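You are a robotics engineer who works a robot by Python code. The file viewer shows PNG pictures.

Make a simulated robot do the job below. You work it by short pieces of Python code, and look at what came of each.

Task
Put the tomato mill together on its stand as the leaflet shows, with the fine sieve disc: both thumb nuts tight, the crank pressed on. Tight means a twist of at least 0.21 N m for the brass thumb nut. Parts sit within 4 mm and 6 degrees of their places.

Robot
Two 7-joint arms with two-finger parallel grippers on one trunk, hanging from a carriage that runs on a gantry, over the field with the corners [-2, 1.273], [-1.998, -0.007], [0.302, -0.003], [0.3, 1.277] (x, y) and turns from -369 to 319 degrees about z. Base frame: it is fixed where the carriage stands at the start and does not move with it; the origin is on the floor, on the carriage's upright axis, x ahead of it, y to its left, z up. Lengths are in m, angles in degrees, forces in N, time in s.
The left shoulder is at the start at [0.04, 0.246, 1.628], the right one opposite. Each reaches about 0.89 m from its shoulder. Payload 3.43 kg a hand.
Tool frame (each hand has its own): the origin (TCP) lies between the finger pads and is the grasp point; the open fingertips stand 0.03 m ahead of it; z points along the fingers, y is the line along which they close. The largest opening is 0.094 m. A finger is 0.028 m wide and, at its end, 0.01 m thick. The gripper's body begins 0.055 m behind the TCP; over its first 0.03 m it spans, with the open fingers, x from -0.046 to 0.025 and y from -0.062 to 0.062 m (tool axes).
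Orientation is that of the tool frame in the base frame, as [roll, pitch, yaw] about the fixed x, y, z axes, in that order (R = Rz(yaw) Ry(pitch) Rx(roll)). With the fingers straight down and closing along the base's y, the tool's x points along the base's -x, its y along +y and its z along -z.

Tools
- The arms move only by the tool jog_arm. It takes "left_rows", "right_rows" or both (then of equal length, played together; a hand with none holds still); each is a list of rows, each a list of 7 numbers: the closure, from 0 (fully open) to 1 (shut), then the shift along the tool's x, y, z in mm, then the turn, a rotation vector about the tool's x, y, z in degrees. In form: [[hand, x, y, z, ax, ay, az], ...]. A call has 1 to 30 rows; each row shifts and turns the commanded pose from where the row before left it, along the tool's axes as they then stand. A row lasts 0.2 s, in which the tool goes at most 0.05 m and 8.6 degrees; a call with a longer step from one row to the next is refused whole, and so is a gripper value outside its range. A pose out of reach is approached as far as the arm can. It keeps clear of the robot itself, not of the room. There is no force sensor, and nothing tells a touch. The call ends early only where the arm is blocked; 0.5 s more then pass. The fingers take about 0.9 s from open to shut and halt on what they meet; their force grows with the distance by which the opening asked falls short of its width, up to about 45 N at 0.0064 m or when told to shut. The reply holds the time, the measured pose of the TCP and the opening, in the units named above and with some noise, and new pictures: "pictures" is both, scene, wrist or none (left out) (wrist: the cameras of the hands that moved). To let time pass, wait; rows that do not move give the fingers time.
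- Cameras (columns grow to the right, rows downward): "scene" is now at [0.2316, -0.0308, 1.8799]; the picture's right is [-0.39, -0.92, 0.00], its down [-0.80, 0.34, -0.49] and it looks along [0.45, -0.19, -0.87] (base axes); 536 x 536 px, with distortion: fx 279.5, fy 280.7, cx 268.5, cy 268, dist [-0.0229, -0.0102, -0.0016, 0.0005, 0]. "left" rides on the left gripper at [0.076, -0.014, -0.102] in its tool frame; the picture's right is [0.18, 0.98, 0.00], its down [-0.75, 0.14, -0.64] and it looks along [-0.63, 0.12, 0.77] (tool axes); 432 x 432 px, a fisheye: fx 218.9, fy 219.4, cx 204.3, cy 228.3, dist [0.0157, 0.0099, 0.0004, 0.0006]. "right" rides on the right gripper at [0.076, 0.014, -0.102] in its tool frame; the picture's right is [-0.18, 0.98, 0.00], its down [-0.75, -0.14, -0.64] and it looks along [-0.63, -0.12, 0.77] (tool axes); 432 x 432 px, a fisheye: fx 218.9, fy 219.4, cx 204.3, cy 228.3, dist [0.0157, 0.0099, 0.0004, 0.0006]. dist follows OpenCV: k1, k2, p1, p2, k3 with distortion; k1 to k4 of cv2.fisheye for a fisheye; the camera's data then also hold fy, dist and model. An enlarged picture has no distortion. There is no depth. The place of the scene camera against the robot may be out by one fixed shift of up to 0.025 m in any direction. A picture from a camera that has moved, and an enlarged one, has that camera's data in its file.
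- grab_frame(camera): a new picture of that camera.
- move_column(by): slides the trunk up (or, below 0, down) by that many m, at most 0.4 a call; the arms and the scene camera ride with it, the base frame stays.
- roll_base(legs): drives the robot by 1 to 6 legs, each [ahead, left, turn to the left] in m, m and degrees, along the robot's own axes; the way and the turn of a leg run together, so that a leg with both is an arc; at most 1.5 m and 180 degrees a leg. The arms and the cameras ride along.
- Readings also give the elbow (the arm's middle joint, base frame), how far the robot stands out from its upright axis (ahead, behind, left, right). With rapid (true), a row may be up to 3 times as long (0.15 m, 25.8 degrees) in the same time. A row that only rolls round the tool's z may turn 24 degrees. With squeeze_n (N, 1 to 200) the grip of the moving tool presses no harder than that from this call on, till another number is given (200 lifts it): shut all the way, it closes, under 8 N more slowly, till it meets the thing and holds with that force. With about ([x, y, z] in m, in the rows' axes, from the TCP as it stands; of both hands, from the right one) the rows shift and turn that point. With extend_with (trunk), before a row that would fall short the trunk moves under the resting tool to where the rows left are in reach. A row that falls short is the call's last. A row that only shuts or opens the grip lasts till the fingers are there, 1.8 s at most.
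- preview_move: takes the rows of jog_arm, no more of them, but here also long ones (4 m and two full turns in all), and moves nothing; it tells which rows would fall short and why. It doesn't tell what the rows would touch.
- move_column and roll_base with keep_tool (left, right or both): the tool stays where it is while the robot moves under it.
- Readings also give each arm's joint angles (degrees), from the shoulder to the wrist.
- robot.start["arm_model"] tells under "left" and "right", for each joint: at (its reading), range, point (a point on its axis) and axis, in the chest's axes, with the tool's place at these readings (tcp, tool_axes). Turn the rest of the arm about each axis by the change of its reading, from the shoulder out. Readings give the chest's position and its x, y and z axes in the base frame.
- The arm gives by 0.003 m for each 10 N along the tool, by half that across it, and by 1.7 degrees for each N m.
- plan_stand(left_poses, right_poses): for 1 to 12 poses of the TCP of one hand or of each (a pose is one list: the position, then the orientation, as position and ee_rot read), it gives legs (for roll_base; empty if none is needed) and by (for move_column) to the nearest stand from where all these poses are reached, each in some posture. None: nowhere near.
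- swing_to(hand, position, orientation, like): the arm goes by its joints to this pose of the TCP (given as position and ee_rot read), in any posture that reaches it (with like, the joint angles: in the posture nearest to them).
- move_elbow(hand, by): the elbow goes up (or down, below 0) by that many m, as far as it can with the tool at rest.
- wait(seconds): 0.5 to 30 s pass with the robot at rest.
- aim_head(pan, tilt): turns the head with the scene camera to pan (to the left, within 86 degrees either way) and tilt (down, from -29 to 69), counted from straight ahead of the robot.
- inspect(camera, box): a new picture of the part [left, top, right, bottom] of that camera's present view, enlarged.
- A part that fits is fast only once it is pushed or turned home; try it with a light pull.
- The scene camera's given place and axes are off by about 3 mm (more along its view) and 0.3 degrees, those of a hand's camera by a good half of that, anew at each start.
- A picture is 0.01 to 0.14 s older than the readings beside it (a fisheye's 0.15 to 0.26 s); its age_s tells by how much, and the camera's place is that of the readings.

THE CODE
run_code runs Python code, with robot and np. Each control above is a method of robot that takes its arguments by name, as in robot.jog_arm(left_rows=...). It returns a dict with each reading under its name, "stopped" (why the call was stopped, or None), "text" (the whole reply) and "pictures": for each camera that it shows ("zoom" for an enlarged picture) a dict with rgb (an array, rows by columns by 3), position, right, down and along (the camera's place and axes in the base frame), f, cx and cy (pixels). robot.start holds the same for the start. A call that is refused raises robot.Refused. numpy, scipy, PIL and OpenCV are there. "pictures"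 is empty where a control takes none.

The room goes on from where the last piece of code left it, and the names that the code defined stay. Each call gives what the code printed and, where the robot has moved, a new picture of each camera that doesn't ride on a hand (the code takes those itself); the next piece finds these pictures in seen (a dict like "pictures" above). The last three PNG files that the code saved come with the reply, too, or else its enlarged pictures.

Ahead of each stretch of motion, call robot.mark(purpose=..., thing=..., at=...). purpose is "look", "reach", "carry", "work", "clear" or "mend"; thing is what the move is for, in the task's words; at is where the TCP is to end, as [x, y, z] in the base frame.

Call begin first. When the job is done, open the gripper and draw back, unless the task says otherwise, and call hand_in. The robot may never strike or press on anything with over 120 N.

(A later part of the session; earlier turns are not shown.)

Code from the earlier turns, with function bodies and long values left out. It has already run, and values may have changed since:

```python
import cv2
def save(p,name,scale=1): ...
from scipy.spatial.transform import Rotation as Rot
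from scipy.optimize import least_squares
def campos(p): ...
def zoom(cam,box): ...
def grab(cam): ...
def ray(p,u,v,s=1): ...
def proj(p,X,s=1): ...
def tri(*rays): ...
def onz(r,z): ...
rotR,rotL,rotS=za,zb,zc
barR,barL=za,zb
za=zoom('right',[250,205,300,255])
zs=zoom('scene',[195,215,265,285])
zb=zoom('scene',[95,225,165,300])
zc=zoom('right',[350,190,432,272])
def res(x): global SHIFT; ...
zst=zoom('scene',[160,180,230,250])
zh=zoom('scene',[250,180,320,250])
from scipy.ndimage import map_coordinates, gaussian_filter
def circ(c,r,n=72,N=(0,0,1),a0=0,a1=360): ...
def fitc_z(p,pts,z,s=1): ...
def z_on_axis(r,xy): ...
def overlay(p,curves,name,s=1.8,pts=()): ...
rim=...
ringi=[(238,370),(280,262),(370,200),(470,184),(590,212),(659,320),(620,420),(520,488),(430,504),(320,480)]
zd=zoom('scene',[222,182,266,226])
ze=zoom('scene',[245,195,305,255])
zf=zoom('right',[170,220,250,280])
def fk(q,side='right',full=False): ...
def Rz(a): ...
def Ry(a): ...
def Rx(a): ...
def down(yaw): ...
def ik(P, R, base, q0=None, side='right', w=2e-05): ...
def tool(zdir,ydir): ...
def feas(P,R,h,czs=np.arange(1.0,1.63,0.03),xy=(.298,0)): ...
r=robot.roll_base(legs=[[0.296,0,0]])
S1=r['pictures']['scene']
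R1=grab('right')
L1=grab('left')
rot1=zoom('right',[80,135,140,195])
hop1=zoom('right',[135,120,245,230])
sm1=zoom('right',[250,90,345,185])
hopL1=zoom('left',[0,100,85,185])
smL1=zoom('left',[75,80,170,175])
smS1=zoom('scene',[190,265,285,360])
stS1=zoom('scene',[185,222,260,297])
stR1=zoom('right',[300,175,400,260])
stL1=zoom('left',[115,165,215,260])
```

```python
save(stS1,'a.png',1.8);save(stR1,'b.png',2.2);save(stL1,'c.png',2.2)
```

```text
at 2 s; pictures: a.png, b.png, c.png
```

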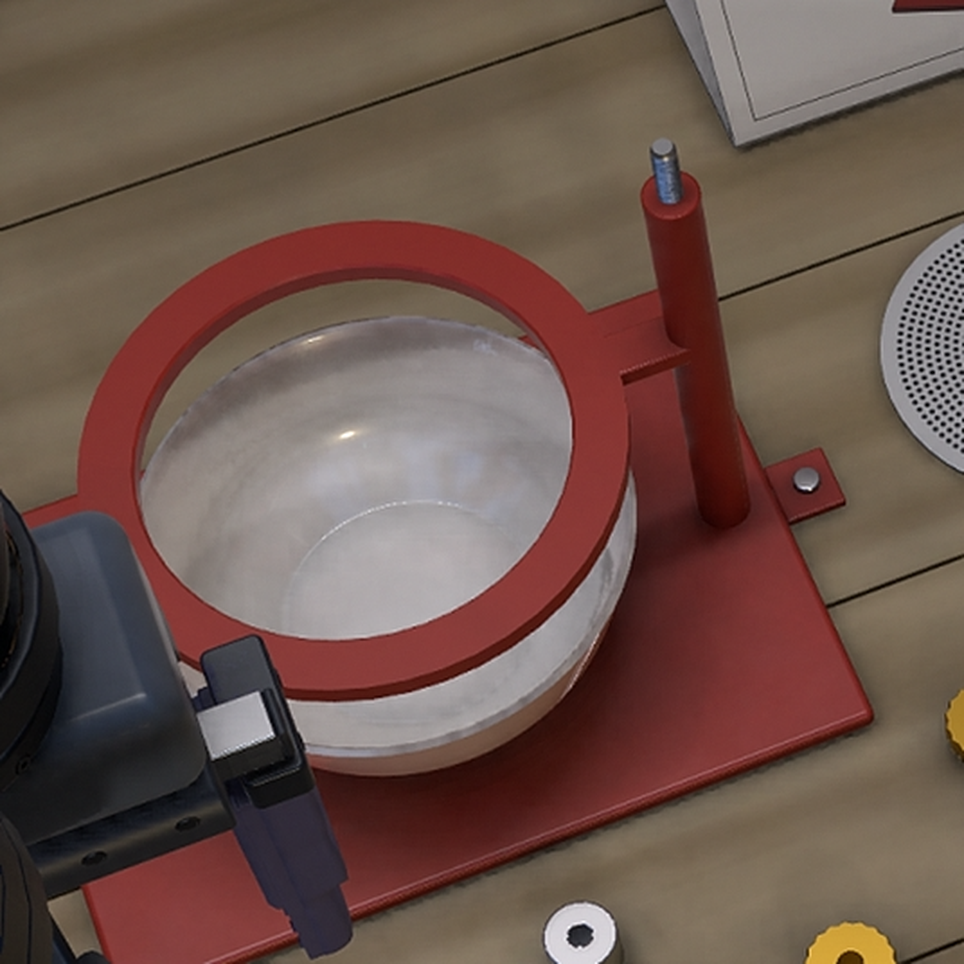

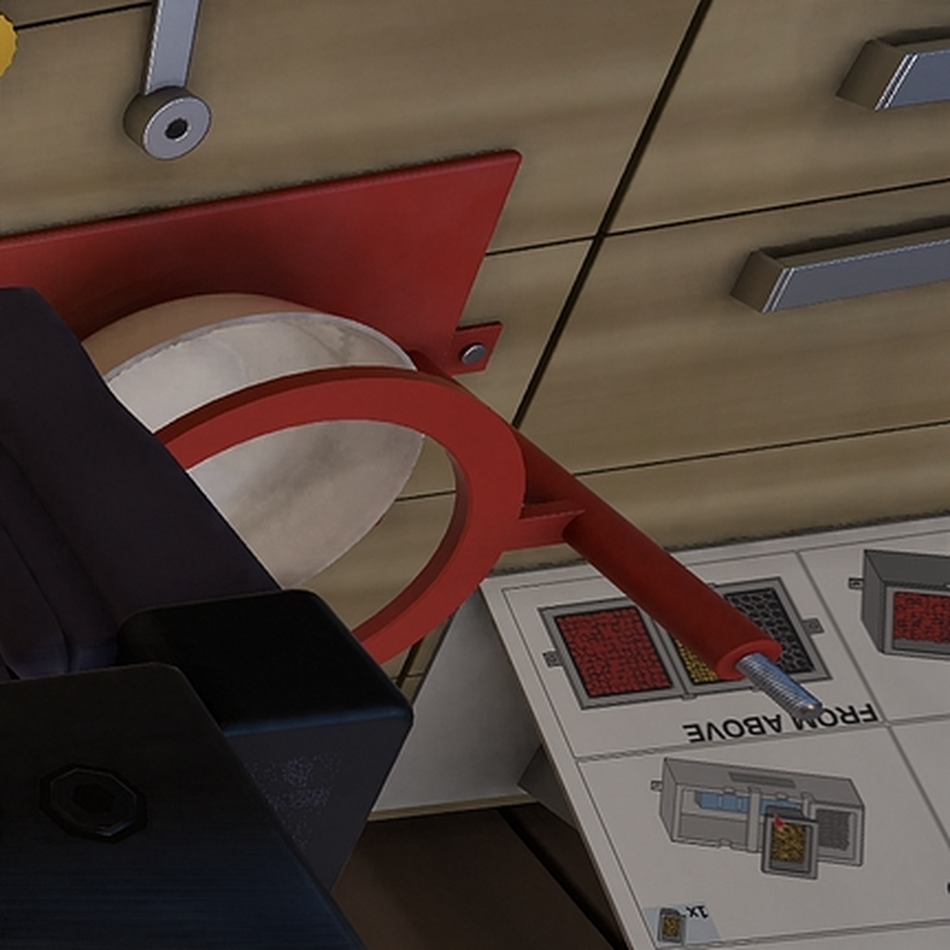

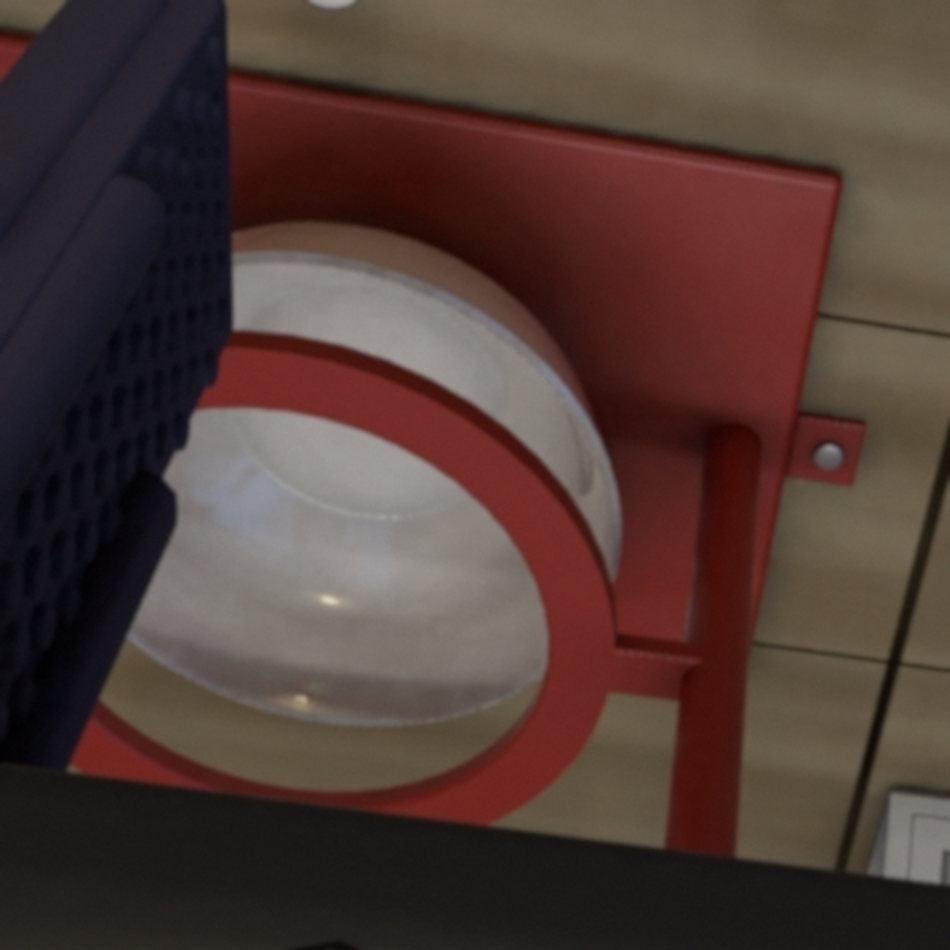

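```python
CAL={'right':np.zeros(6),'left':np.zeros(6),'scene':np.zeros(6)}; VIEW={}; SH=np.array([-0.016,0.014,-0.016]); HEAD={}
def vkey(p): return (p['cam'],)+tuple(np.round(np.r_[p['position'],p['along']],4))
def campose(p,cal=None,view=None,sh=None):
    cal=CAL if cal is None else cal; view=VIEW if view is None else view; sh=SH if sh is None else sh
    A=np.c_[p['right'],p['down'],p['along']];U,_,Vt=np.linalg.svd(A);A=U@Vt
    c=cal[p['cam']]+view.get(vkey(p),np.zeros(6))
    o=np.array(p['position'])+A@c[:3]
    if p['cam']=='scene': o=o+Rz(p.get('h',0.))@sh
    return o,A@Rot.from_rotvec(c[3:]).as_matrix()
def nxy(p,u,v,s):
    u=(u+.5)/s-.5; v=(v+.5)/s-.5
    fx=p['f'];fy=p.get('fy',fx)
    if 'model' in p:
        K=np.array([[fx,0,p['cx']],[0,fy,p['cy']],[0,0,1]]);pt=np.array([[[u,v]]],float)
        x,y=(cv2.fisheye.undistortPoints if p['model']=='fisheye' else cv2.undistortPoints)(pt,K,np.array(p['dist'],float))[0,0]
    else: x=(u+PXO-p['cx'])/fx;y=(v+PXO-p['cy'])/fy
    d=np.array([x,y,1.]);return d/np.linalg.norm(d)
PXO=0.0
def ray(p,u,v,s=1):
    o,A=campose(p);return o,A@nxy(p,u,v,s)
def proj(p,X,s=1):
    o,A=campose(p);c=(np.atleast_2d(X)-o)@A
    fx=p['f'];fy=p.get('fy',fx)
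    if 'model' in p:
        K=np.array([[fx,0,p['cx']],[0,fy,p['cy']],[0,0,1]])
        if p['model']=='fisheye': uv=cv2.fisheye.projectPoints(np.ascontiguousarray(c[None]),np.zeros(3),np.zeros(3),K,np.array(p['dist'],float))[0][0]
        else: uv=cv2.projectPoints(np.ascontiguousarray(c),np.zeros(3),np.zeros(3),K,np.array(p['dist'],float))[0][:,0]
    else: uv=np.stack([c[:,0]/c[:,2]*fx+p['cx']-PXO,c[:,1]/c[:,2]*fy+p['cy']-PXO],1)
    return (uv+.5)*s-.5
OBS={}
def add(name,p,u,v,s): OBS.setdefault(name,[]).append((p,u,v,s))
for n,l in {
 'barM':[(barR,295,468,2),(barL,398,366,2),(zs,82,780,1.8),(smS1,335,699,1.8)],
 'barL':[(barR,573,430,2),(barL,691,413,2),(smS1,49,814,1.8)],
 'barR':[(barL,90,318,2),(zs,421,662,1.8),(sm1,532,232,2.2),(smL1,667,304,2.2),(smS1,611,589,1.8)],
 'crankH':[(barL,171,620,2),(zs,188,344,1.8),(sm1,572,732,2.2),(smL1,769,812,2.2),(smS1,409,304,1.8),(stR1,176,128,2.2)],
 'crankK':[(barL,151,540,2),(zs,243,459,1.8),(sm1,664,524,2.2),(smL1,744,619,2.2),(smS1,465,427,1.8)],
 'sleeve':[(za,406,480,2),(zs,679,420,1.8),(sm1,201,436,2.2),(smL1,226,335,2.2),(smS1,826,399,1.8)],
 'nutA':[(zs,448,371,1.8),(sm1,336,643,2.2),(smL1,534,641,2.2),(smS1,622,326,1.8)],
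 'nutB':[(zs,593,159,1.8),(sm1,96,870,2.2),(smL1,327,791,2.2),(smS1,731,133,1.8)],
 'pin':[(rotR,545,394,2),(rotL,356,499,2),(rotS,332,488,1.8),(rot1,767,569,2.2)],
 'socket':[(rotR,303,401,2),(rotL,117,443,2),(rot1,342,528,2.2)],
 'boss':[(zd,478,397,1.8),(hop1,851,907,2.2),(hopL1,862,930,2.2)],
 'boltL':[(zst,129,690,1.8),(stR1,474,353,2.2),(stL1,828,457,2.2)],
 'boltR':[(zst,911,435,1.8),(stS1,806,479,1.8)],
 'studL':[(zst,9,234,1.8),(stR1,812,711,2.2)],
 'studR':[(zst,727,17,1.8),(stS1,663,147,1.8)],
 'X1':[(barR,484,587,2),(barL,646,579,2)],
 'X2':[(stR1,603,236,2.2)],
 'b1':[(zc,580,331,2),(zb,281,754,1.8)],
 }.items():
    for o in l: add(n,*o)
PT={}
def BA(verbose=True):
    global SH
    names=[n for n in OBS if len({vkey(o[0]) for o in OBS[n]})>1]
    vs={}
    for n in names:
        for o in OBS[n]: vs.setdefault(vkey(o[0]),o[0])
    keys=list(vs)
    X0=[PT[n] if n in PT else tri(*[ray(*o) for o in OBS[n]])[0] for n in names]
    cams=['right','left','scene']
    x0=np.r_[np.ravel(X0),np.concatenate([CAL[c] for c in cams]),SH,np.concatenate([VIEW.get(k,np.zeros(6)) for k in keys])]
    D=[(i,keys.index(vkey(o[0])),nxy(*o),(1.5/o[3]/o[0]['f'])) for i,n in enumerate(names) for o in OBS[n]]
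    I=np.array([d[0] for d in D]);J=np.array([d[1] for d in D]);N=np.array([d[2] for d in D]);SG=np.array([max(d[3],3e-4) for d in D])
    n3=3*len(names)
    def unpack(x):
        return x[:n3].reshape(-1,3),{c:x[n3+6*i:n3+6*i+6] for i,c in enumerate(cams)},x[n3+18:n3+21],{k:x[n3+21+6*i:n3+27+6*i] for i,k in enumerate(keys)}
    def f(x):
        X,cal,sh,view=unpack(x)
        ps=[campose(vs[k],cal,view,sh) for k in keys];O=np.array([p[0] for p in ps]);A=np.array([p[1] for p in ps])
        c=np.einsum('ni,nij->nj',X[I]-O[J],A[J]);c/=np.linalg.norm(c,axis=1)[:,None]
        out=[((c-N)/SG[:,None]).ravel()]
        for cn in cams: out.append(cal[cn]/(np.r_[[.003]*3,[.004]*3] if cn=='scene' else np.r_[[.0015]*3,[.0025]*3]))
        out.append(sh/.015)
        for k in keys: out.append(view[k]/(np.r_[[.0003]*3,[.0005]*3] if k[0]=='scene' else np.r_[[.0005]*3,[.0012]*3]))
        return np.concatenate(out)
    s=least_squares(f,x0,loss='soft_l1',f_scale=2.5,x_scale=1e-3)
    X,cal,sh,view=unpack(s.x);CAL.update(cal);VIEW.update(view);SH=sh
    C=np.linalg.pinv(s.jac.T@s.jac);sd=np.sqrt(np.diag(C))
    rr=np.linalg.norm(s.fun[:3*len(D)].reshape(-1,3),axis=1)
    for i,n in enumerate(names):
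        PT[n]=X[i].copy()
        if verbose is True or (verbose and n in verbose): print(n,X[i],'sd',np.round(sd[3*i:3*i+3]*1e3,1),'res',np.round(rr[I==i],1))
    for i,c in enumerate(cams): print(c,np.round(cal[c][:3]*1e3,2),np.round(np.degrees(cal[c][3:]),3),'sd',np.round(sd[n3+6*i:n3+6*i+3]*1e3,1))
    print('SH',SH,'cost',s.cost,len(D))
BA()
```

```text
barM [0.8588 0.0244 0.8054] sd [1.7 1.5 2.2] res [0.5 0.4 0.4 0.3]
barL [0.8597 0.1364 0.8055] sd [1.8 1.7 2.4] res [0.1 0.2 0.1]
barR [ 0.8575 -0.0875  0.806 ] sd [1.5 1.5 1.8] res [0.3 0.4 0.2 0.3 0.3]
crankH [ 0.9976 -0.0552  0.8157] sd [1.7 1.5 1.9] res [0.3 0.1 0.3 0.4 0.2 0.1]
crankK [ 0.9272 -0.0572  0.8442] sd [1.5 1.5 1.8] res [0.3 0.3 0.5 0.  0.2]
sleeve [ 0.8786 -0.1875  0.8565] sd [1.5 1.4 1.7] res [0.6 0.1 0.6 0.2 0.4]
nutA [ 0.9563 -0.1313  0.8117] sd [1.6 1.5 1.9] res [0.2 0.3 0.1 0.2]
nutB [ 1.0195 -0.2056  0.8123] sd [1.8 1.6 2. ] res [0.5 0.3 0.7 0.5]
pin [ 0.9389 -0.5195  0.814 ] sd [1.8 1.8 2.2] res [0.6 0.2 0.8 0.2]
socket [ 0.9113 -0.5841  0.8308] sd [1.8 2.  2.3] res [0.3 0.8 0.3]
boss [ 1.1532 -0.2857  0.8216] sd [2.4 1.7 2.5] res [0.6 0.4 0.6]
boltL [1.1336 0.1004 0.8037] sd [2.3 1.7 2.6] res [0.5 0.5 0.4]
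boltR [ 1.1324 -0.184   0.8068] sd [3.2 1.7 4.2] res [0. 0.]
studL [1.1317 0.0697 1.0147] sd [2.  1.6 1.9] res [0.2 0.3]
studR [ 1.1319 -0.1539  1.016 ] sd [3.2 1.6 3.4] res [0.5 0.5]
X1 [0.9554 0.1377 0.7963] sd [2.6 1.9 3. ] res [0.5 0.4]
b1 [0.9323 0.3728 0.8285] sd [2.6 2.3 3.4] res [0.4 0.2]
right [ 0.08 -0.7  -1.02] [-0.022  0.108  0.038] sd [1.3 1.3 1.2]
left [-0.62  0.79  0.92] [-0.038 -0.085 -0.129] sd [1.3 1.3 1.2]
scene [-0.12  0.78  0.14] [-0.147 -0.159 -0.077] sd [2.9 3.  3. ]
SH [-0.0135  0.0089 -0.0133] cost 8.852166508692427 59
at 2 s; pictures: none, as the robot has not moved
```

```python
def cres(p,uv,s,c,r,N=np.array([0,0,1.])):
    # image distance (px at scale s) of points to projected circle
    C=proj(p,circ(c,r,240,N),s);uv=np.array(uv,float)
    d=np.linalg.norm(uv[:,None]-C[None],axis=2);j=d.argmin(1)
    t=C[(j+1)%240]-C[j-1];t/=np.linalg.norm(t,axis=1)[:,None];e=uv-C[j]
    return e[:,0]*t[:,1]-e[:,1]*t[:,0]
def fitcircle(data,c0,r0,fixxy=None,fixz=None,fixr=None):
    def un(x):
        c=x[:3].copy();r=x[3]
        if fixxy is not None:c[:2]=fixxy[:2]
        if fixz is not None:c[2]=fixz
        if fixr is not None:r=fixr
        return c,r
    x0=np.r_[c0,r0]
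    s=least_squares(lambda x:np.r_[np.concatenate([cres(p,uv,sc,*un(x)) for p,uv,sc in data]),(x-x0)*1e-2],x0,x_scale=1e-3,loss='soft_l1',diff_step=1e-6)
    c,r=un(s.x);return c,r,float(np.sqrt(np.mean(s.fun[:-4]**2)))
def snap(p,c,r,N=(0,0,1),w=4,a0=0,a1=360,n=60,sign=0,thr=3):
    g=gaussian_filter(p['rgb'].astype(float),(0.7,0.7,0))
    P=proj(p,circ(c,r,n,N,a0,a1));Q=proj(p,circ(c,r*1.01,n,N,a0,a1))
    T=proj(p,circ(c,r,n,N,a0+.5,a1+.5))-P;T/=np.linalg.norm(T,axis=1)[:,None];Nn=np.c_[T[:,1],-T[:,0]];Nn*=np.sign(((Q-P)*Nn).sum(1))[:,None]
    ts=np.arange(-w,w+.01,.25);out=[]
    for a,nn in zip(P,Nn):
        S=a+ts[:,None]*nn
        if S.min()<1 or S[:,0].max()>g.shape[1]-2 or S[:,1].max()>g.shape[0]-2: continue
        v=np.stack([map_coordinates(g[...,k],[S[:,1],S[:,0]],order=1) for k in range(3)],1)
        dv=(v[4:]-v[:-4]); m=np.linalg.norm(dv,axis=1)/1.732 if sign==0 else sign*dv.mean(1)
        j=m.argmax()
        if m[j]<thr or j in(0,len(m)-1): continue
        o=.5*(m[j-1]-m[j+1])/(m[j-1]-2*m[j]+m[j+1]-1e-9)
        out.append(a+(ts[j+2]+.25*o)*nn)
    return np.array(out)
rimR=[(88,470),(130,300),(270,172),(470,129),(680,190),(820,320),(872,500),(815,690),(690,808),(520,856),(330,818),(160,688)]
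rimL=[(18,330),(50,240),(150,209),(300,245),(450,330),(600,475),(670,585),(690,690),(660,765),(570,799),(420,772),(250,680),(90,505)]
c,r,e=fitcircle([(zh,rim,1.8),(hop1,rimR,2.2),(hopL1,rimL,2.2)],(.963,-.37,.89),.097);print('rim',c,r,e);cH=c;rH=r
print('rim inner',fitcircle([(hop1,[(107,470),(470,152),(853,500),(520,842),(170,680),(700,225)],2.2)],c,.093,fixz=c[2]))
lipR=[(306,390),(330,280),(360,510),(500,571),(640,510),(692,400),(660,285)]
lipL=[(416,400),(450,510),(540,595),(640,636)]
print('lip',fitcircle([(zh,[(178,625),(200,570),(260,520),(340,505),(420,521),(480,570),(503,630)],1.8),(hop1,lipR,2.2),(hopL1,lipL,2.2)],(.963,-.37,.8),.056))
print('lip outer',fitcircle([(hop1,[(280,380),(320,505),(500,595),(660,520),(716,390)],2.2)],(.963,-.37,.8),.063,fixxy=cH))
flL=[(400,272),(500,305),(600,380),(690,475),(738,570),(738,640)]
flR=[(175,470),(200,395),(280,322),(450,276),(600,305),(690,365),(730,440)]
print('flange',fitcircle([(hopL1,flL,2.2),(zf,flR,2),(ze,[(215,495),(270,595),(380,648),(480,662),(600,640),(700,572)],1.8)],(.963,-.37,.82),.08))
print('junction',fitcircle([(hop1,[(190,560),(330,622),(480,647),(620,632)],2.2),(ze,[(250,345),(380,285),(520,250),(650,240)],1.8)],(.963,-.37,.84),.07,fixxy=cH))
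print('junction out',fitcircle([(zf,[(305,353),(380,328),(450,319),(540,326),(612,351)],2),(ze,[(378,607),(440,622),(500,625),(585,612)],1.8)],(.963,-.37,.83),.07,fixxy=cH))
print('foot',fitcircle([(zf,[(262,322),(330,270),(440,246),(550,265),(630,315)],2)],(.963,-.37,.797),.066,fixxy=cH,fixz=.797))
ri=[(zst,ringi,1.8),(stS1,[(134,480),(170,370),(260,297),(380,268),(500,300),(574,430),(540,535),(450,612),(330,640),(200,600)],1.8),(stL1,[(250,406),(380,435),(480,505),(548,640),(500,760),(340,805),(170,775)],2.2)]
cR,rRi,e=fitcircle(ri,(1.132,-.042,.919),.069);print('ring',cR,rRi,e)
```

```text
rim [ 0.9608 -0.3682  0.893 ] 0.09668224897900542 2.597336121600941
rim inner (array([ 0.961 , -0.3684,  0.893 ]), np.float64(0.09235714165960465), 1.111795625808319)
lip (array([ 0.9604, -0.3684,  0.8014]), np.float64(0.05628174762027997), 2.074160132330578)
lip outer (array([ 0.9608, -0.3682,  0.8029]), np.float64(0.06297719982894047), 4.173998332578738)
flange (array([ 0.9616, -0.3685,  0.8281]), np.float64(0.07965991425273117), 2.7929608575102005)
junction (array([ 0.9608, -0.3682,  0.8202]), np.float64(0.07992990935556712), 32.73046411485903)
junction out (array([ 0.9608, -0.3682,  0.8352]), np.float64(0.0713336641134325), 2.108761803784754)
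foot (array([ 0.9608, -0.3682,  0.797 ]), np.float64(0.06352382690615141), 3.102744789323423)
ring [ 1.1322 -0.042   0.9196] 0.06785409808014067 2.644635352357008
at 2 s; pictures: none, as the robot has not moved
```

```python
robot.mark(purpose='reach',thing='hopper',at=[0.875,-0.37,0.875])
r=robot.roll_base(legs=[[0,0,60]],keep_tool='right')
print(r['text'])
r=robot.aim_head(pan=-74,tilt=48)
print(r['text'])
```

```text
t: 2.9
left_position: [0.8648, 0.0608, 1.2026]
left_ee_rot: [-180.0, -0.1, -180.0]
left_opening: 0.094
left_joint angles: [29.6, -9.4, -19.3, 70.3, 8.5, -101.3, 13.1]
left_elbow: [0.5256, 0.1789, 1.3561]
right_position: [0.8515, -0.3187, 1.1763]
right_ee_rot: [-180.0, 0.0, -180.0]
right_opening: 0.0941
right_joint angles: [22.7, 2.9, 8.7, 78.1, -3.9, -101.0, -5.4]
right_elbow: [0.4954, -0.2664, 1.3301]
trunk travel left (down, up): [-0.781, 0.0]
robot x, y, heading: [0.2937, 0.0001, -0.1]
stands out: [0.615, 0.094, 0.312, 0.382]
chest position: [0.2966, 0.0004, 1.6263]
chest axes: [[1.0, 0.0004, -0.0001], [-0.0004, 1.0, 0.0001], [0.0001, -0.0001, 1.0]]
head pan, tilt: [-23.3, 60.8]
cut short: leg 1
t: 4.4
left_position: [0.8649, 0.0605, 1.2027]
left_ee_rot: [-180.0, -0.1, -180.0]
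left_opening: 0.094
left_joint angles: [29.6, -9.4, -19.3, 70.3, 8.5, -101.3, 13.1]
left_elbow: [0.5249, 0.1795, 1.355]
right_position: [0.8516, -0.3191, 1.1765]
right_ee_rot: [-180.0, 0.0, -180.0]
right_opening: 0.0941
right_joint angles: [22.7, 2.9, 8.7, 78.1, -3.9, -101.0, -5.4]
right_elbow: [0.4954, -0.2664, 1.3301]
trunk travel left (down, up): [-0.781, 0.0]
robot x, y, heading: [0.2938, 0.0001, -0.1]
stands out: [0.615, 0.094, 0.312, 0.383]
chest position: [0.2967, 0.0003, 1.6263]
chest axes: [[1.0, 0.0002, 0.0], [-0.0002, 1.0, 0.0], [0.0, 0.0, 1.0]]
head pan, tilt: [-73.9, 48.0]
at 4 s; pictures: scene
```

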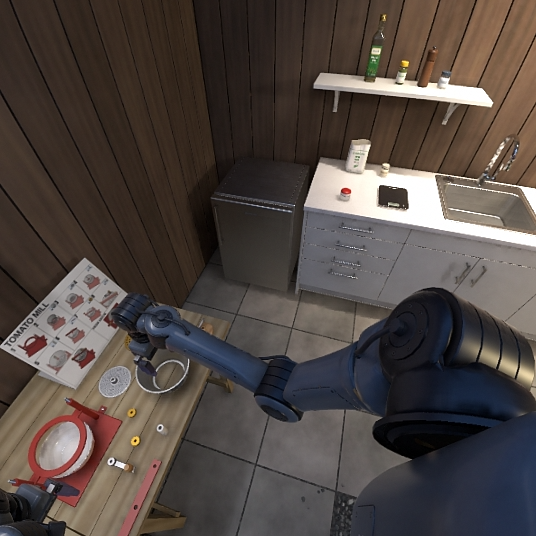

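```python
def eul(R): return [float(a) for a in Rot.from_matrix(R).as_euler('xyz',degrees=True)]
def pose(P,R): return [float(a) for a in P]+eul(R)
for ps in ([pose((1.132,-.042,1.1),down(0)),pose((1.132,.07,1.02),down(0)),pose((1.132,-.042,.93),down(0)),pose((.86,.025,.83),down(90))],
           [pose((1.153,-.286,.83),down(0)),pose((.94,-.62,.83),down(90))]):
    r=robot.plan_stand(right_poses=ps);print({k:v for k,v in r.items() if k!='pictures'})
print(robot.start['text'])
```

```text
{'stopped': None, 'text': 'legs: [[0.0, 0.0, 90.0]]\nby: -0.4', 'legs': [[0.0, 0.0, 90.0]], 'by': -0.4}
{'stopped': None, 'text': 'legs: None\nby: None', 'legs': None, 'by': None}
t: 0.0
left_position: [0.5691, 0.0593, 1.2028]
left_ee_rot: [-180.0, -0.1, -180.0]
left_opening: 0.094
left_joint angles: [29.6, -9.4, -19.3, 70.3, 8.5, -101.3, 13.1]
left_elbow: [0.2288, 0.1788, 1.3534]
right_position: [0.5553, -0.3199, 1.1761]
right_ee_rot: [-180.0, 0.0, -180.0]
right_opening: 0.0941
right_joint angles: [22.8, 2.8, 8.6, 78.0, -3.8, -101.0, -5.2]
right_elbow: [0.1975, -0.2692, 1.3299]
trunk travel left (down, up): [-0.781, 0.0]
robot x, y, heading: [0.001, -0.0006, -0.3]
stands out: [0.615, 0.094, 0.312, 0.381]
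chest position: [0.0007, -0.0006, 1.6282]
chest axes: [[1.0, 0.0, 0.0], [0.0, 1.0, 0.0], [0.0, 0.0, 1.0]]
head pan, tilt: [-23.3, 60.8]
at 4 s; pictures: scene
```

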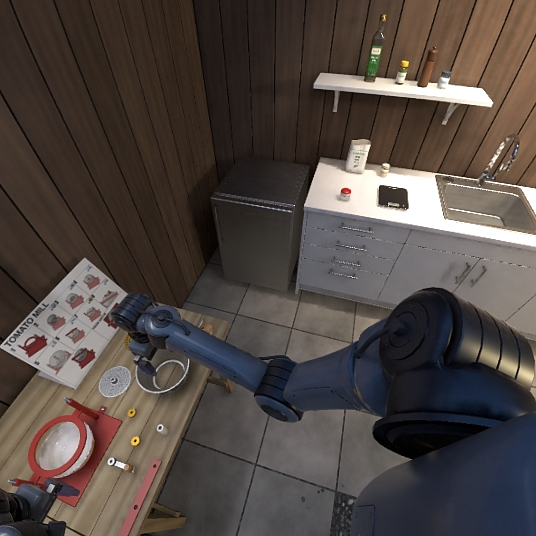

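```python
robot.mark(purpose='reach',thing='hopper',at=[0.875,-0.37,0.875])
r=robot.roll_base(legs=[[-0.001,0.005,60]],keep_tool='right')
print(r['text'],r['stopped'])
```

```text
t: 4.9
left_position: [0.8641, 0.0618, 1.203]
left_ee_rot: [-180.0, -0.1, -179.9]
left_opening: 0.094
left_joint angles: [29.6, -9.4, -19.3, 70.3, 8.5, -101.3, 13.1]
left_elbow: [0.5252, 0.185, 1.3531]
right_position: [0.8515, -0.3192, 1.1765]
right_ee_rot: [-180.0, 0.0, -179.9]
right_opening: 0.0941
right_joint angles: [22.6, 2.9, 8.9, 78.2, -3.9, -101.0, -5.5]
right_elbow: [0.4954, -0.2664, 1.3301]
trunk travel left (down, up): [-0.781, 0.0]
robot x, y, heading: [0.2938, 0.0001, 0.0]
stands out: [0.615, 0.094, 0.312, 0.384]
chest position: [0.2967, 0.0003, 1.6263]
chest axes: [[1.0, 0.0021, 0.0], [-0.0021, 1.0, 0.0001], [0.0, -0.0001, 1.0]]
head pan, tilt: [-73.9, 48.0]
cut short: leg 1 None
at 5 s; pictures: scene
```

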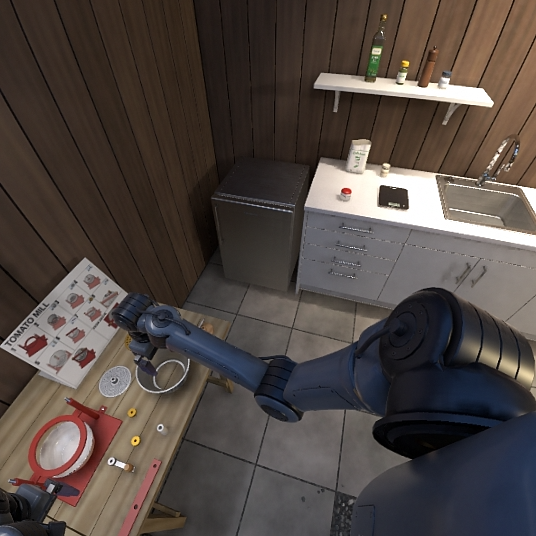

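```python
from scipy.spatial.transform import Slerp
from scipy.interpolate import BSpline
ST={}
def upd(r,sync=False):
    ST['r']=r;ST['P']=np.array(r['right_position']);ST['R']=Rot.from_euler('xyz',r['right_ee_rot'],degrees=True).as_matrix()
    ax=np.array(r['chest axes']);ST['h']=float(np.degrees(np.arctan2(ax[0,1],ax[0,0])));ST['chest']=np.array(r['chest position']);ST['q']=np.array(r['right_joint angles'])
    if sync or 'CP' not in ST: ST['CP']=ST['P'].copy();ST['CR']=ST['R'].copy()
    ST.setdefault('g',0.)
def show(r):
    e=Rot.from_matrix(ST['R']@ST['CR'].T).as_rotvec(degrees=True)
    print('t',r['t'],'P',ST['P'],'rot',r['right_ee_rot'],'open',r['right_opening'],'err mm',np.round((ST['P']-ST['CP'])*1e3,1),'deg',np.round(e,2),'\n  q',ST['q'],'chest',ST['chest'],'h',round(ST['h'],2),'stopped',r['stopped'])
    extra=[l for l in r['text'].split('\n') if not l.startswith(('t:','left_','right_','trunk travel','robot x','stands out','chest','head pan'))]
    if extra: print('  ',extra)
def zoom(cam,box):
    r=robot.inspect(camera=cam,box=[int(round(b)) for b in box]); p=r['pictures']['zoom']; p['cam']=cam;p['h']=ST.get('h',0.);p['P']=ST['P'].copy();p['R']=ST['R'].copy(); return p
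def grab(cam):
    r=robot.grab_frame(camera=cam); p=r['pictures'][cam]; p['cam']=cam;p['h']=ST.get('h',0.);p['P']=ST['P'].copy();p['R']=ST['R'].copy(); return p
def zat(cam,X,half):
    g=grab(cam);u,v=proj(g,X)[0];W=g['rgb'].shape[0]
    u=np.clip(u,half,W-half);v=np.clip(v,half,W-half)
    return zoom(cam,[u-half,v-half,u+half,v+half])
def plan(wps,v=0.04,w=7.5,ease=True,start=None):
    # control poses -> smooth list of poses (corners rounded)
    P0,R0=(ST['CP'],ST['CR']) if start is None else start
    Ps=np.array([P0]+[np.array(a[0],float) for a in wps]);Rs=[R0]
    for a in wps: Rs.append(a[1] if a[1] is not None else Rs[-1])
    n=len(Ps);k=min(2,n-1);kn=np.r_[[0]*k,np.linspace(0,1,n-k+1),[1]*k]
    u=np.linspace(0,1,600);P=BSpline(kn,Ps,k)(u)
    s=np.clip(BSpline(kn,np.arange(n,dtype=float),k)(u),0,n-1)
    Q=Rot.from_matrix(np.array(Rs)).as_quat()
    for i in range(1,n):
        if Q[i]@Q[i-1]<0:Q[i]*=-1
    RR=Rot.from_quat(BSpline(kn,Q,k)(u))
    c=np.maximum(np.linalg.norm(np.diff(P,axis=0),axis=1)/v,np.degrees((RR[:-1].inv()*RR[1:]).magnitude())/w);C=np.r_[0,np.cumsum(c+1e-12)]
    m=int(np.ceil(C[-1]-1e-6));m=max(m,1)
    wt=np.ones(m)
    if ease and m>=2: wt=np.r_[.5,np.ones(m-1),.6,.25] if m>2 else np.r_[.7,1,.5]
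    tt=np.cumsum(wt)/wt.sum()*C[-1];uu=np.interp(tt,C,u)
    return [(p,r) for p,r in zip(BSpline(kn,Ps,k)(uu),Rot.from_quat(BSpline(kn,Q,k)(uu)).as_matrix())]
def torows(poses,g=None):
    P,R=ST['CP'],ST['CR'];rows=[]
    gs=np.full(len(poses),ST['g']) if g is None else (np.full(len(poses),g) if np.isscalar(g) else np.array(g))
    for (p,r),gg in zip(poses,gs):
        rows.append([float(gg)]+[float(a) for a in R.T@(p-P)*1e3]+[float(a) for a in Rot.from_matrix(R.T@r).as_rotvec(degrees=True)]);P,R=p,r
    return rows
def run(poses,g=None,quiet=False,**kw):
    rows=torows(poses,g)
    for i in range(0,len(rows),30):
        r=robot.jog_arm(right_rows=rows[i:i+30],**kw)
        j=min(i+30,len(rows))-1
        ST['CP'],ST['CR']=poses[j][0].copy(),poses[j][1].copy();ST['g']=rows[j][0];upd(r)
        if r['stopped']: break
    if not quiet or r['stopped']: show(r)
    return r
def prev(poses,g=None):
    rows=torows(poses,g);print(len(rows),'rows:',robot.preview_move(right_rows=rows[:30])['text'])
def grip(g,**kw): return run([(ST['CP'],ST['CR'])],g,**kw)
def column(by,keep=None):
    r=robot.move_column(by=by,**({'keep_tool':keep} if keep else {}));upd(r,sync=True);show(r);return r
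upd(r,True)
robot.mark(purpose='reach',thing='hopper',at=[0.873,-0.353,0.882])
column(-0.16)
al=np.radians(23.5)
def Rhop(az): return Rz(az)@tool((np.sin(al),0,-np.cos(al)),(-np.cos(al),0,-np.sin(al)))
az=-10;Rg=Rhop(az);Pg=cH+Rz(az)@np.array([-0.0945,0,0])+Rg[:,2]*0.012
print(Pg)
ps=plan([(Pg-Rg[:,2]*0.10,Rg),(Pg-Rg[:,2]*0.06,Rg)]);prev(ps+plan([(Pg,Rg)],start=ps[-1]))
```

```text
t 7.4 P [ 0.851  -0.3202  1.0164] rot [-180.0, 0.0, -179.9] open 0.0941 err mm [0. 0. 0.] deg [0. 0. 0.] 
  q [  22.5    2.9    8.8   78.    -3.5 -100.7   -5.8] chest [0.2969 0.0018 1.4707] h 0.11 stopped None
[ 0.8724 -0.3526  0.882 ]
17 rows: every row is in reach
at 7 s; pictures: scene
```

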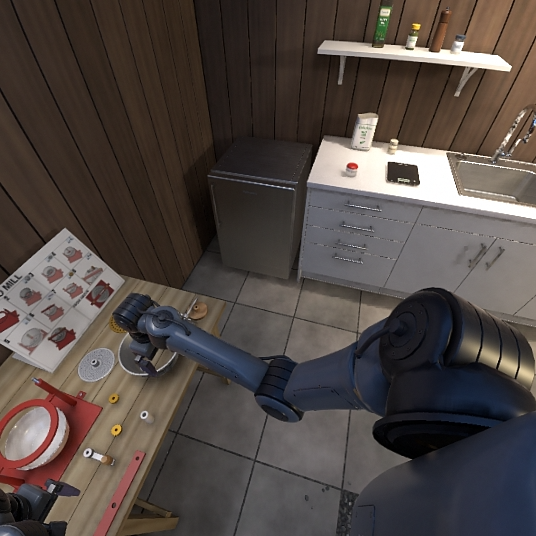

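```python
rot2=zat('right',(0.94,-.575,.815),40);save(rot2,'a.png',2.2)
rotS2=zat('scene',(0.94,-.575,.815),25);save(rotS2,'b.png',1.8)
sm2=zat('right',(0.94,-.14,.82),65);d2=zat('right',PT['boss'],30)
ps=plan([(Pg-Rg[:,2]*0.10,Rg),(Pg-Rg[:,2]*0.06,Rg)])
run(ps,np.linspace(0,0.6,len(ps)))
g=grab('right');overlay(g,[circ(cH,rH),circ(cH,.0924)],'c.png',2.2,[Pg])
```

```text
t 10.7 P [ 0.8492 -0.3492  0.936 ] rot [-156.2, -0.1, -99.8] open 0.0379 err mm [ 0.3 -0.7 -1. ] deg [-0.15 -0.28  0.2 ] 
  q [ 10.4  19.7  -3.2  78.7 -30.7 -60.9 -45.6] chest [0.2969 0.0018 1.4706] h 0.11 stopped None
   ["right joints allow a turn about the tool's z of: [140.0, -230.0]"]
at 11 s; pictures: scene, a.png, b.png, c.png
```

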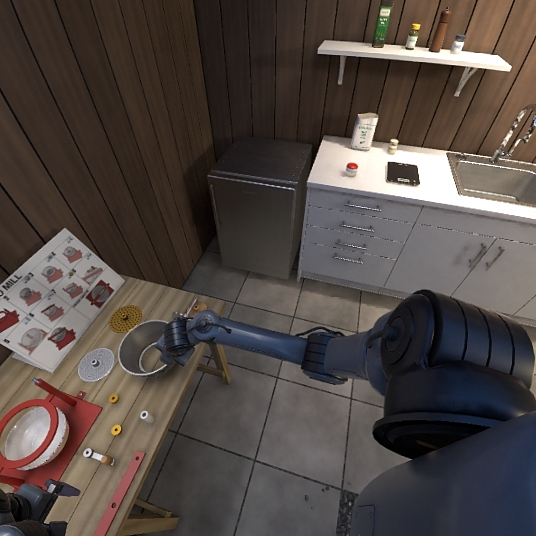

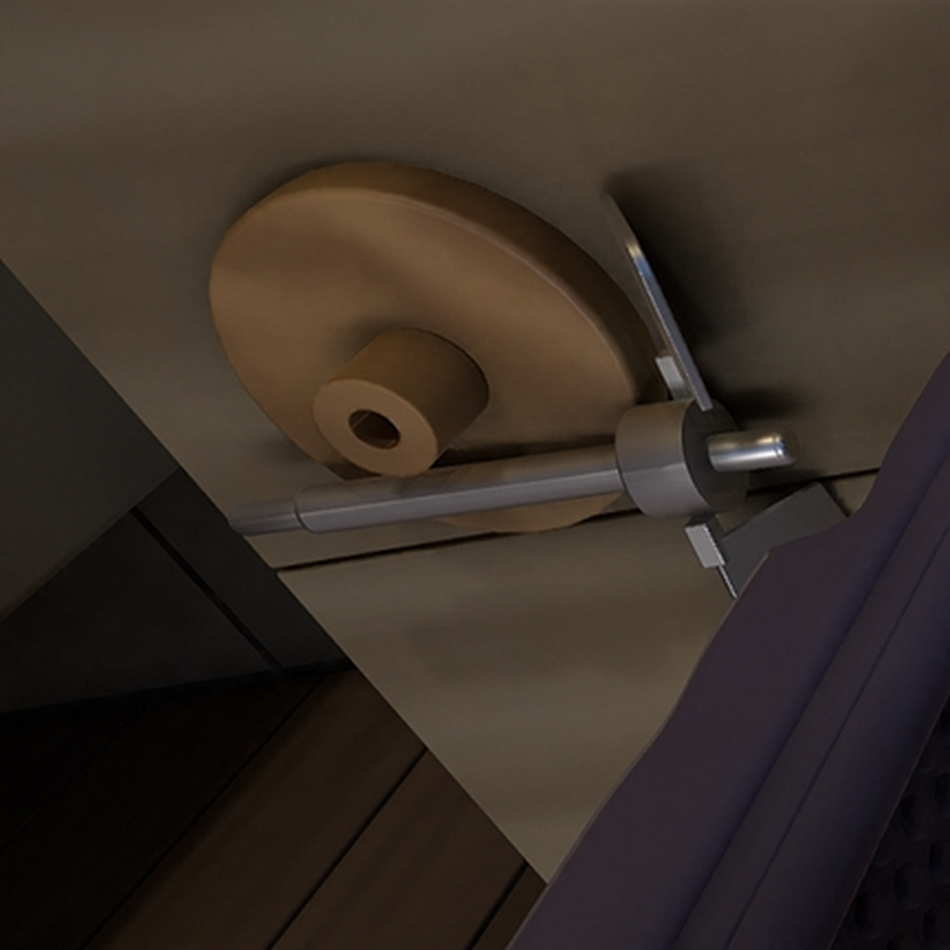

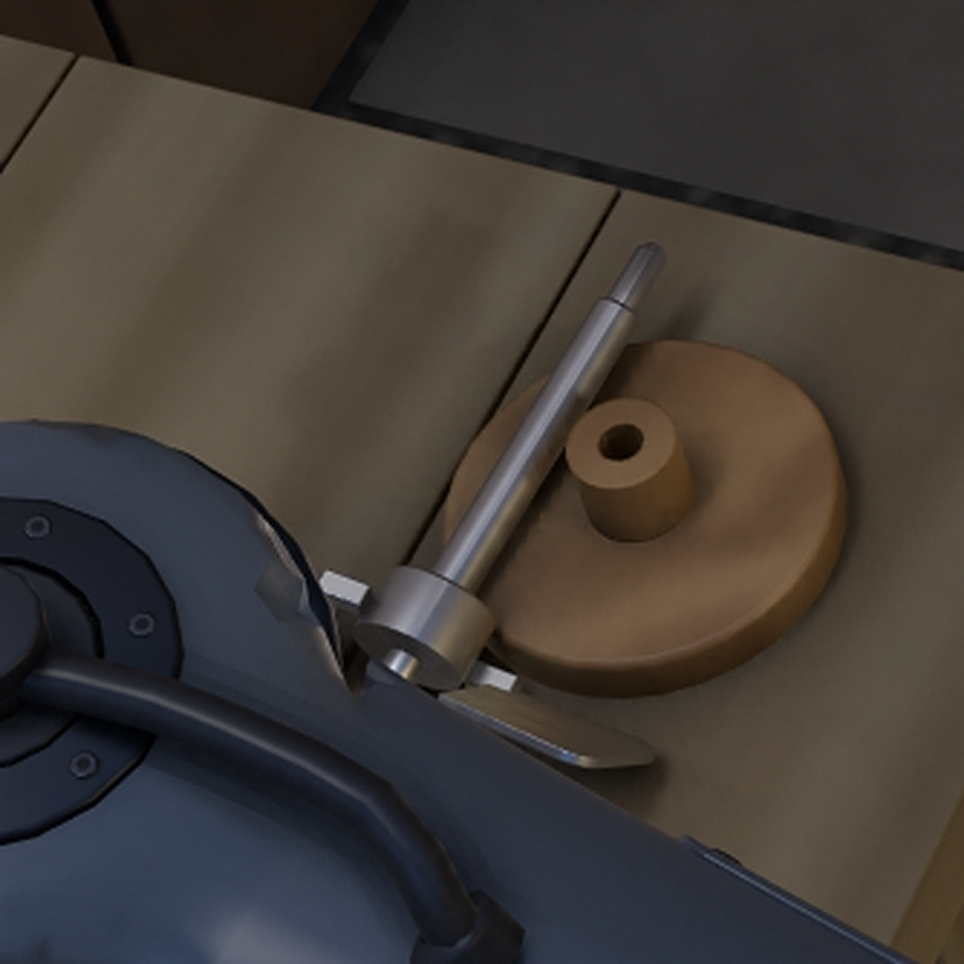

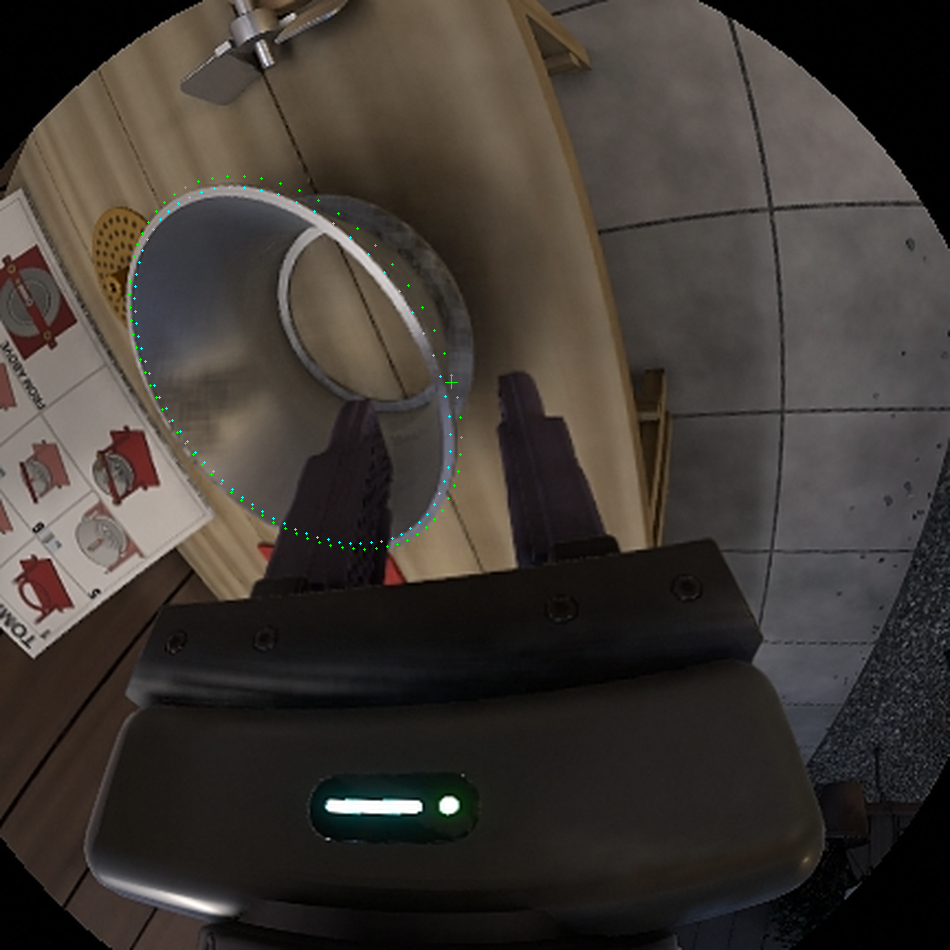

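```python
h3=zoom('right',[45,70,235,260]);overlay(h3,[circ(cH,rH),circ(cH,.0924),circ((cH[0],cH[1],.828),.0797),circ((cH[0],cH[1],.8014),.0563)],'a.png',2.2)
rot3=zoom('right',[75,0,165,60]);save(rot3,'b.png',2.2)
save(sm2,'c.png',2.2);print(h3['age_s'],h3['position'],ST['P']+ST['R']@[.076,.014,-.102])
```

```text
0.248 [ 0.7836 -0.4135  1.0246] [ 0.7831 -0.4148  1.0238]
at 11 s; pictures: a.png, b.png, c.png
```

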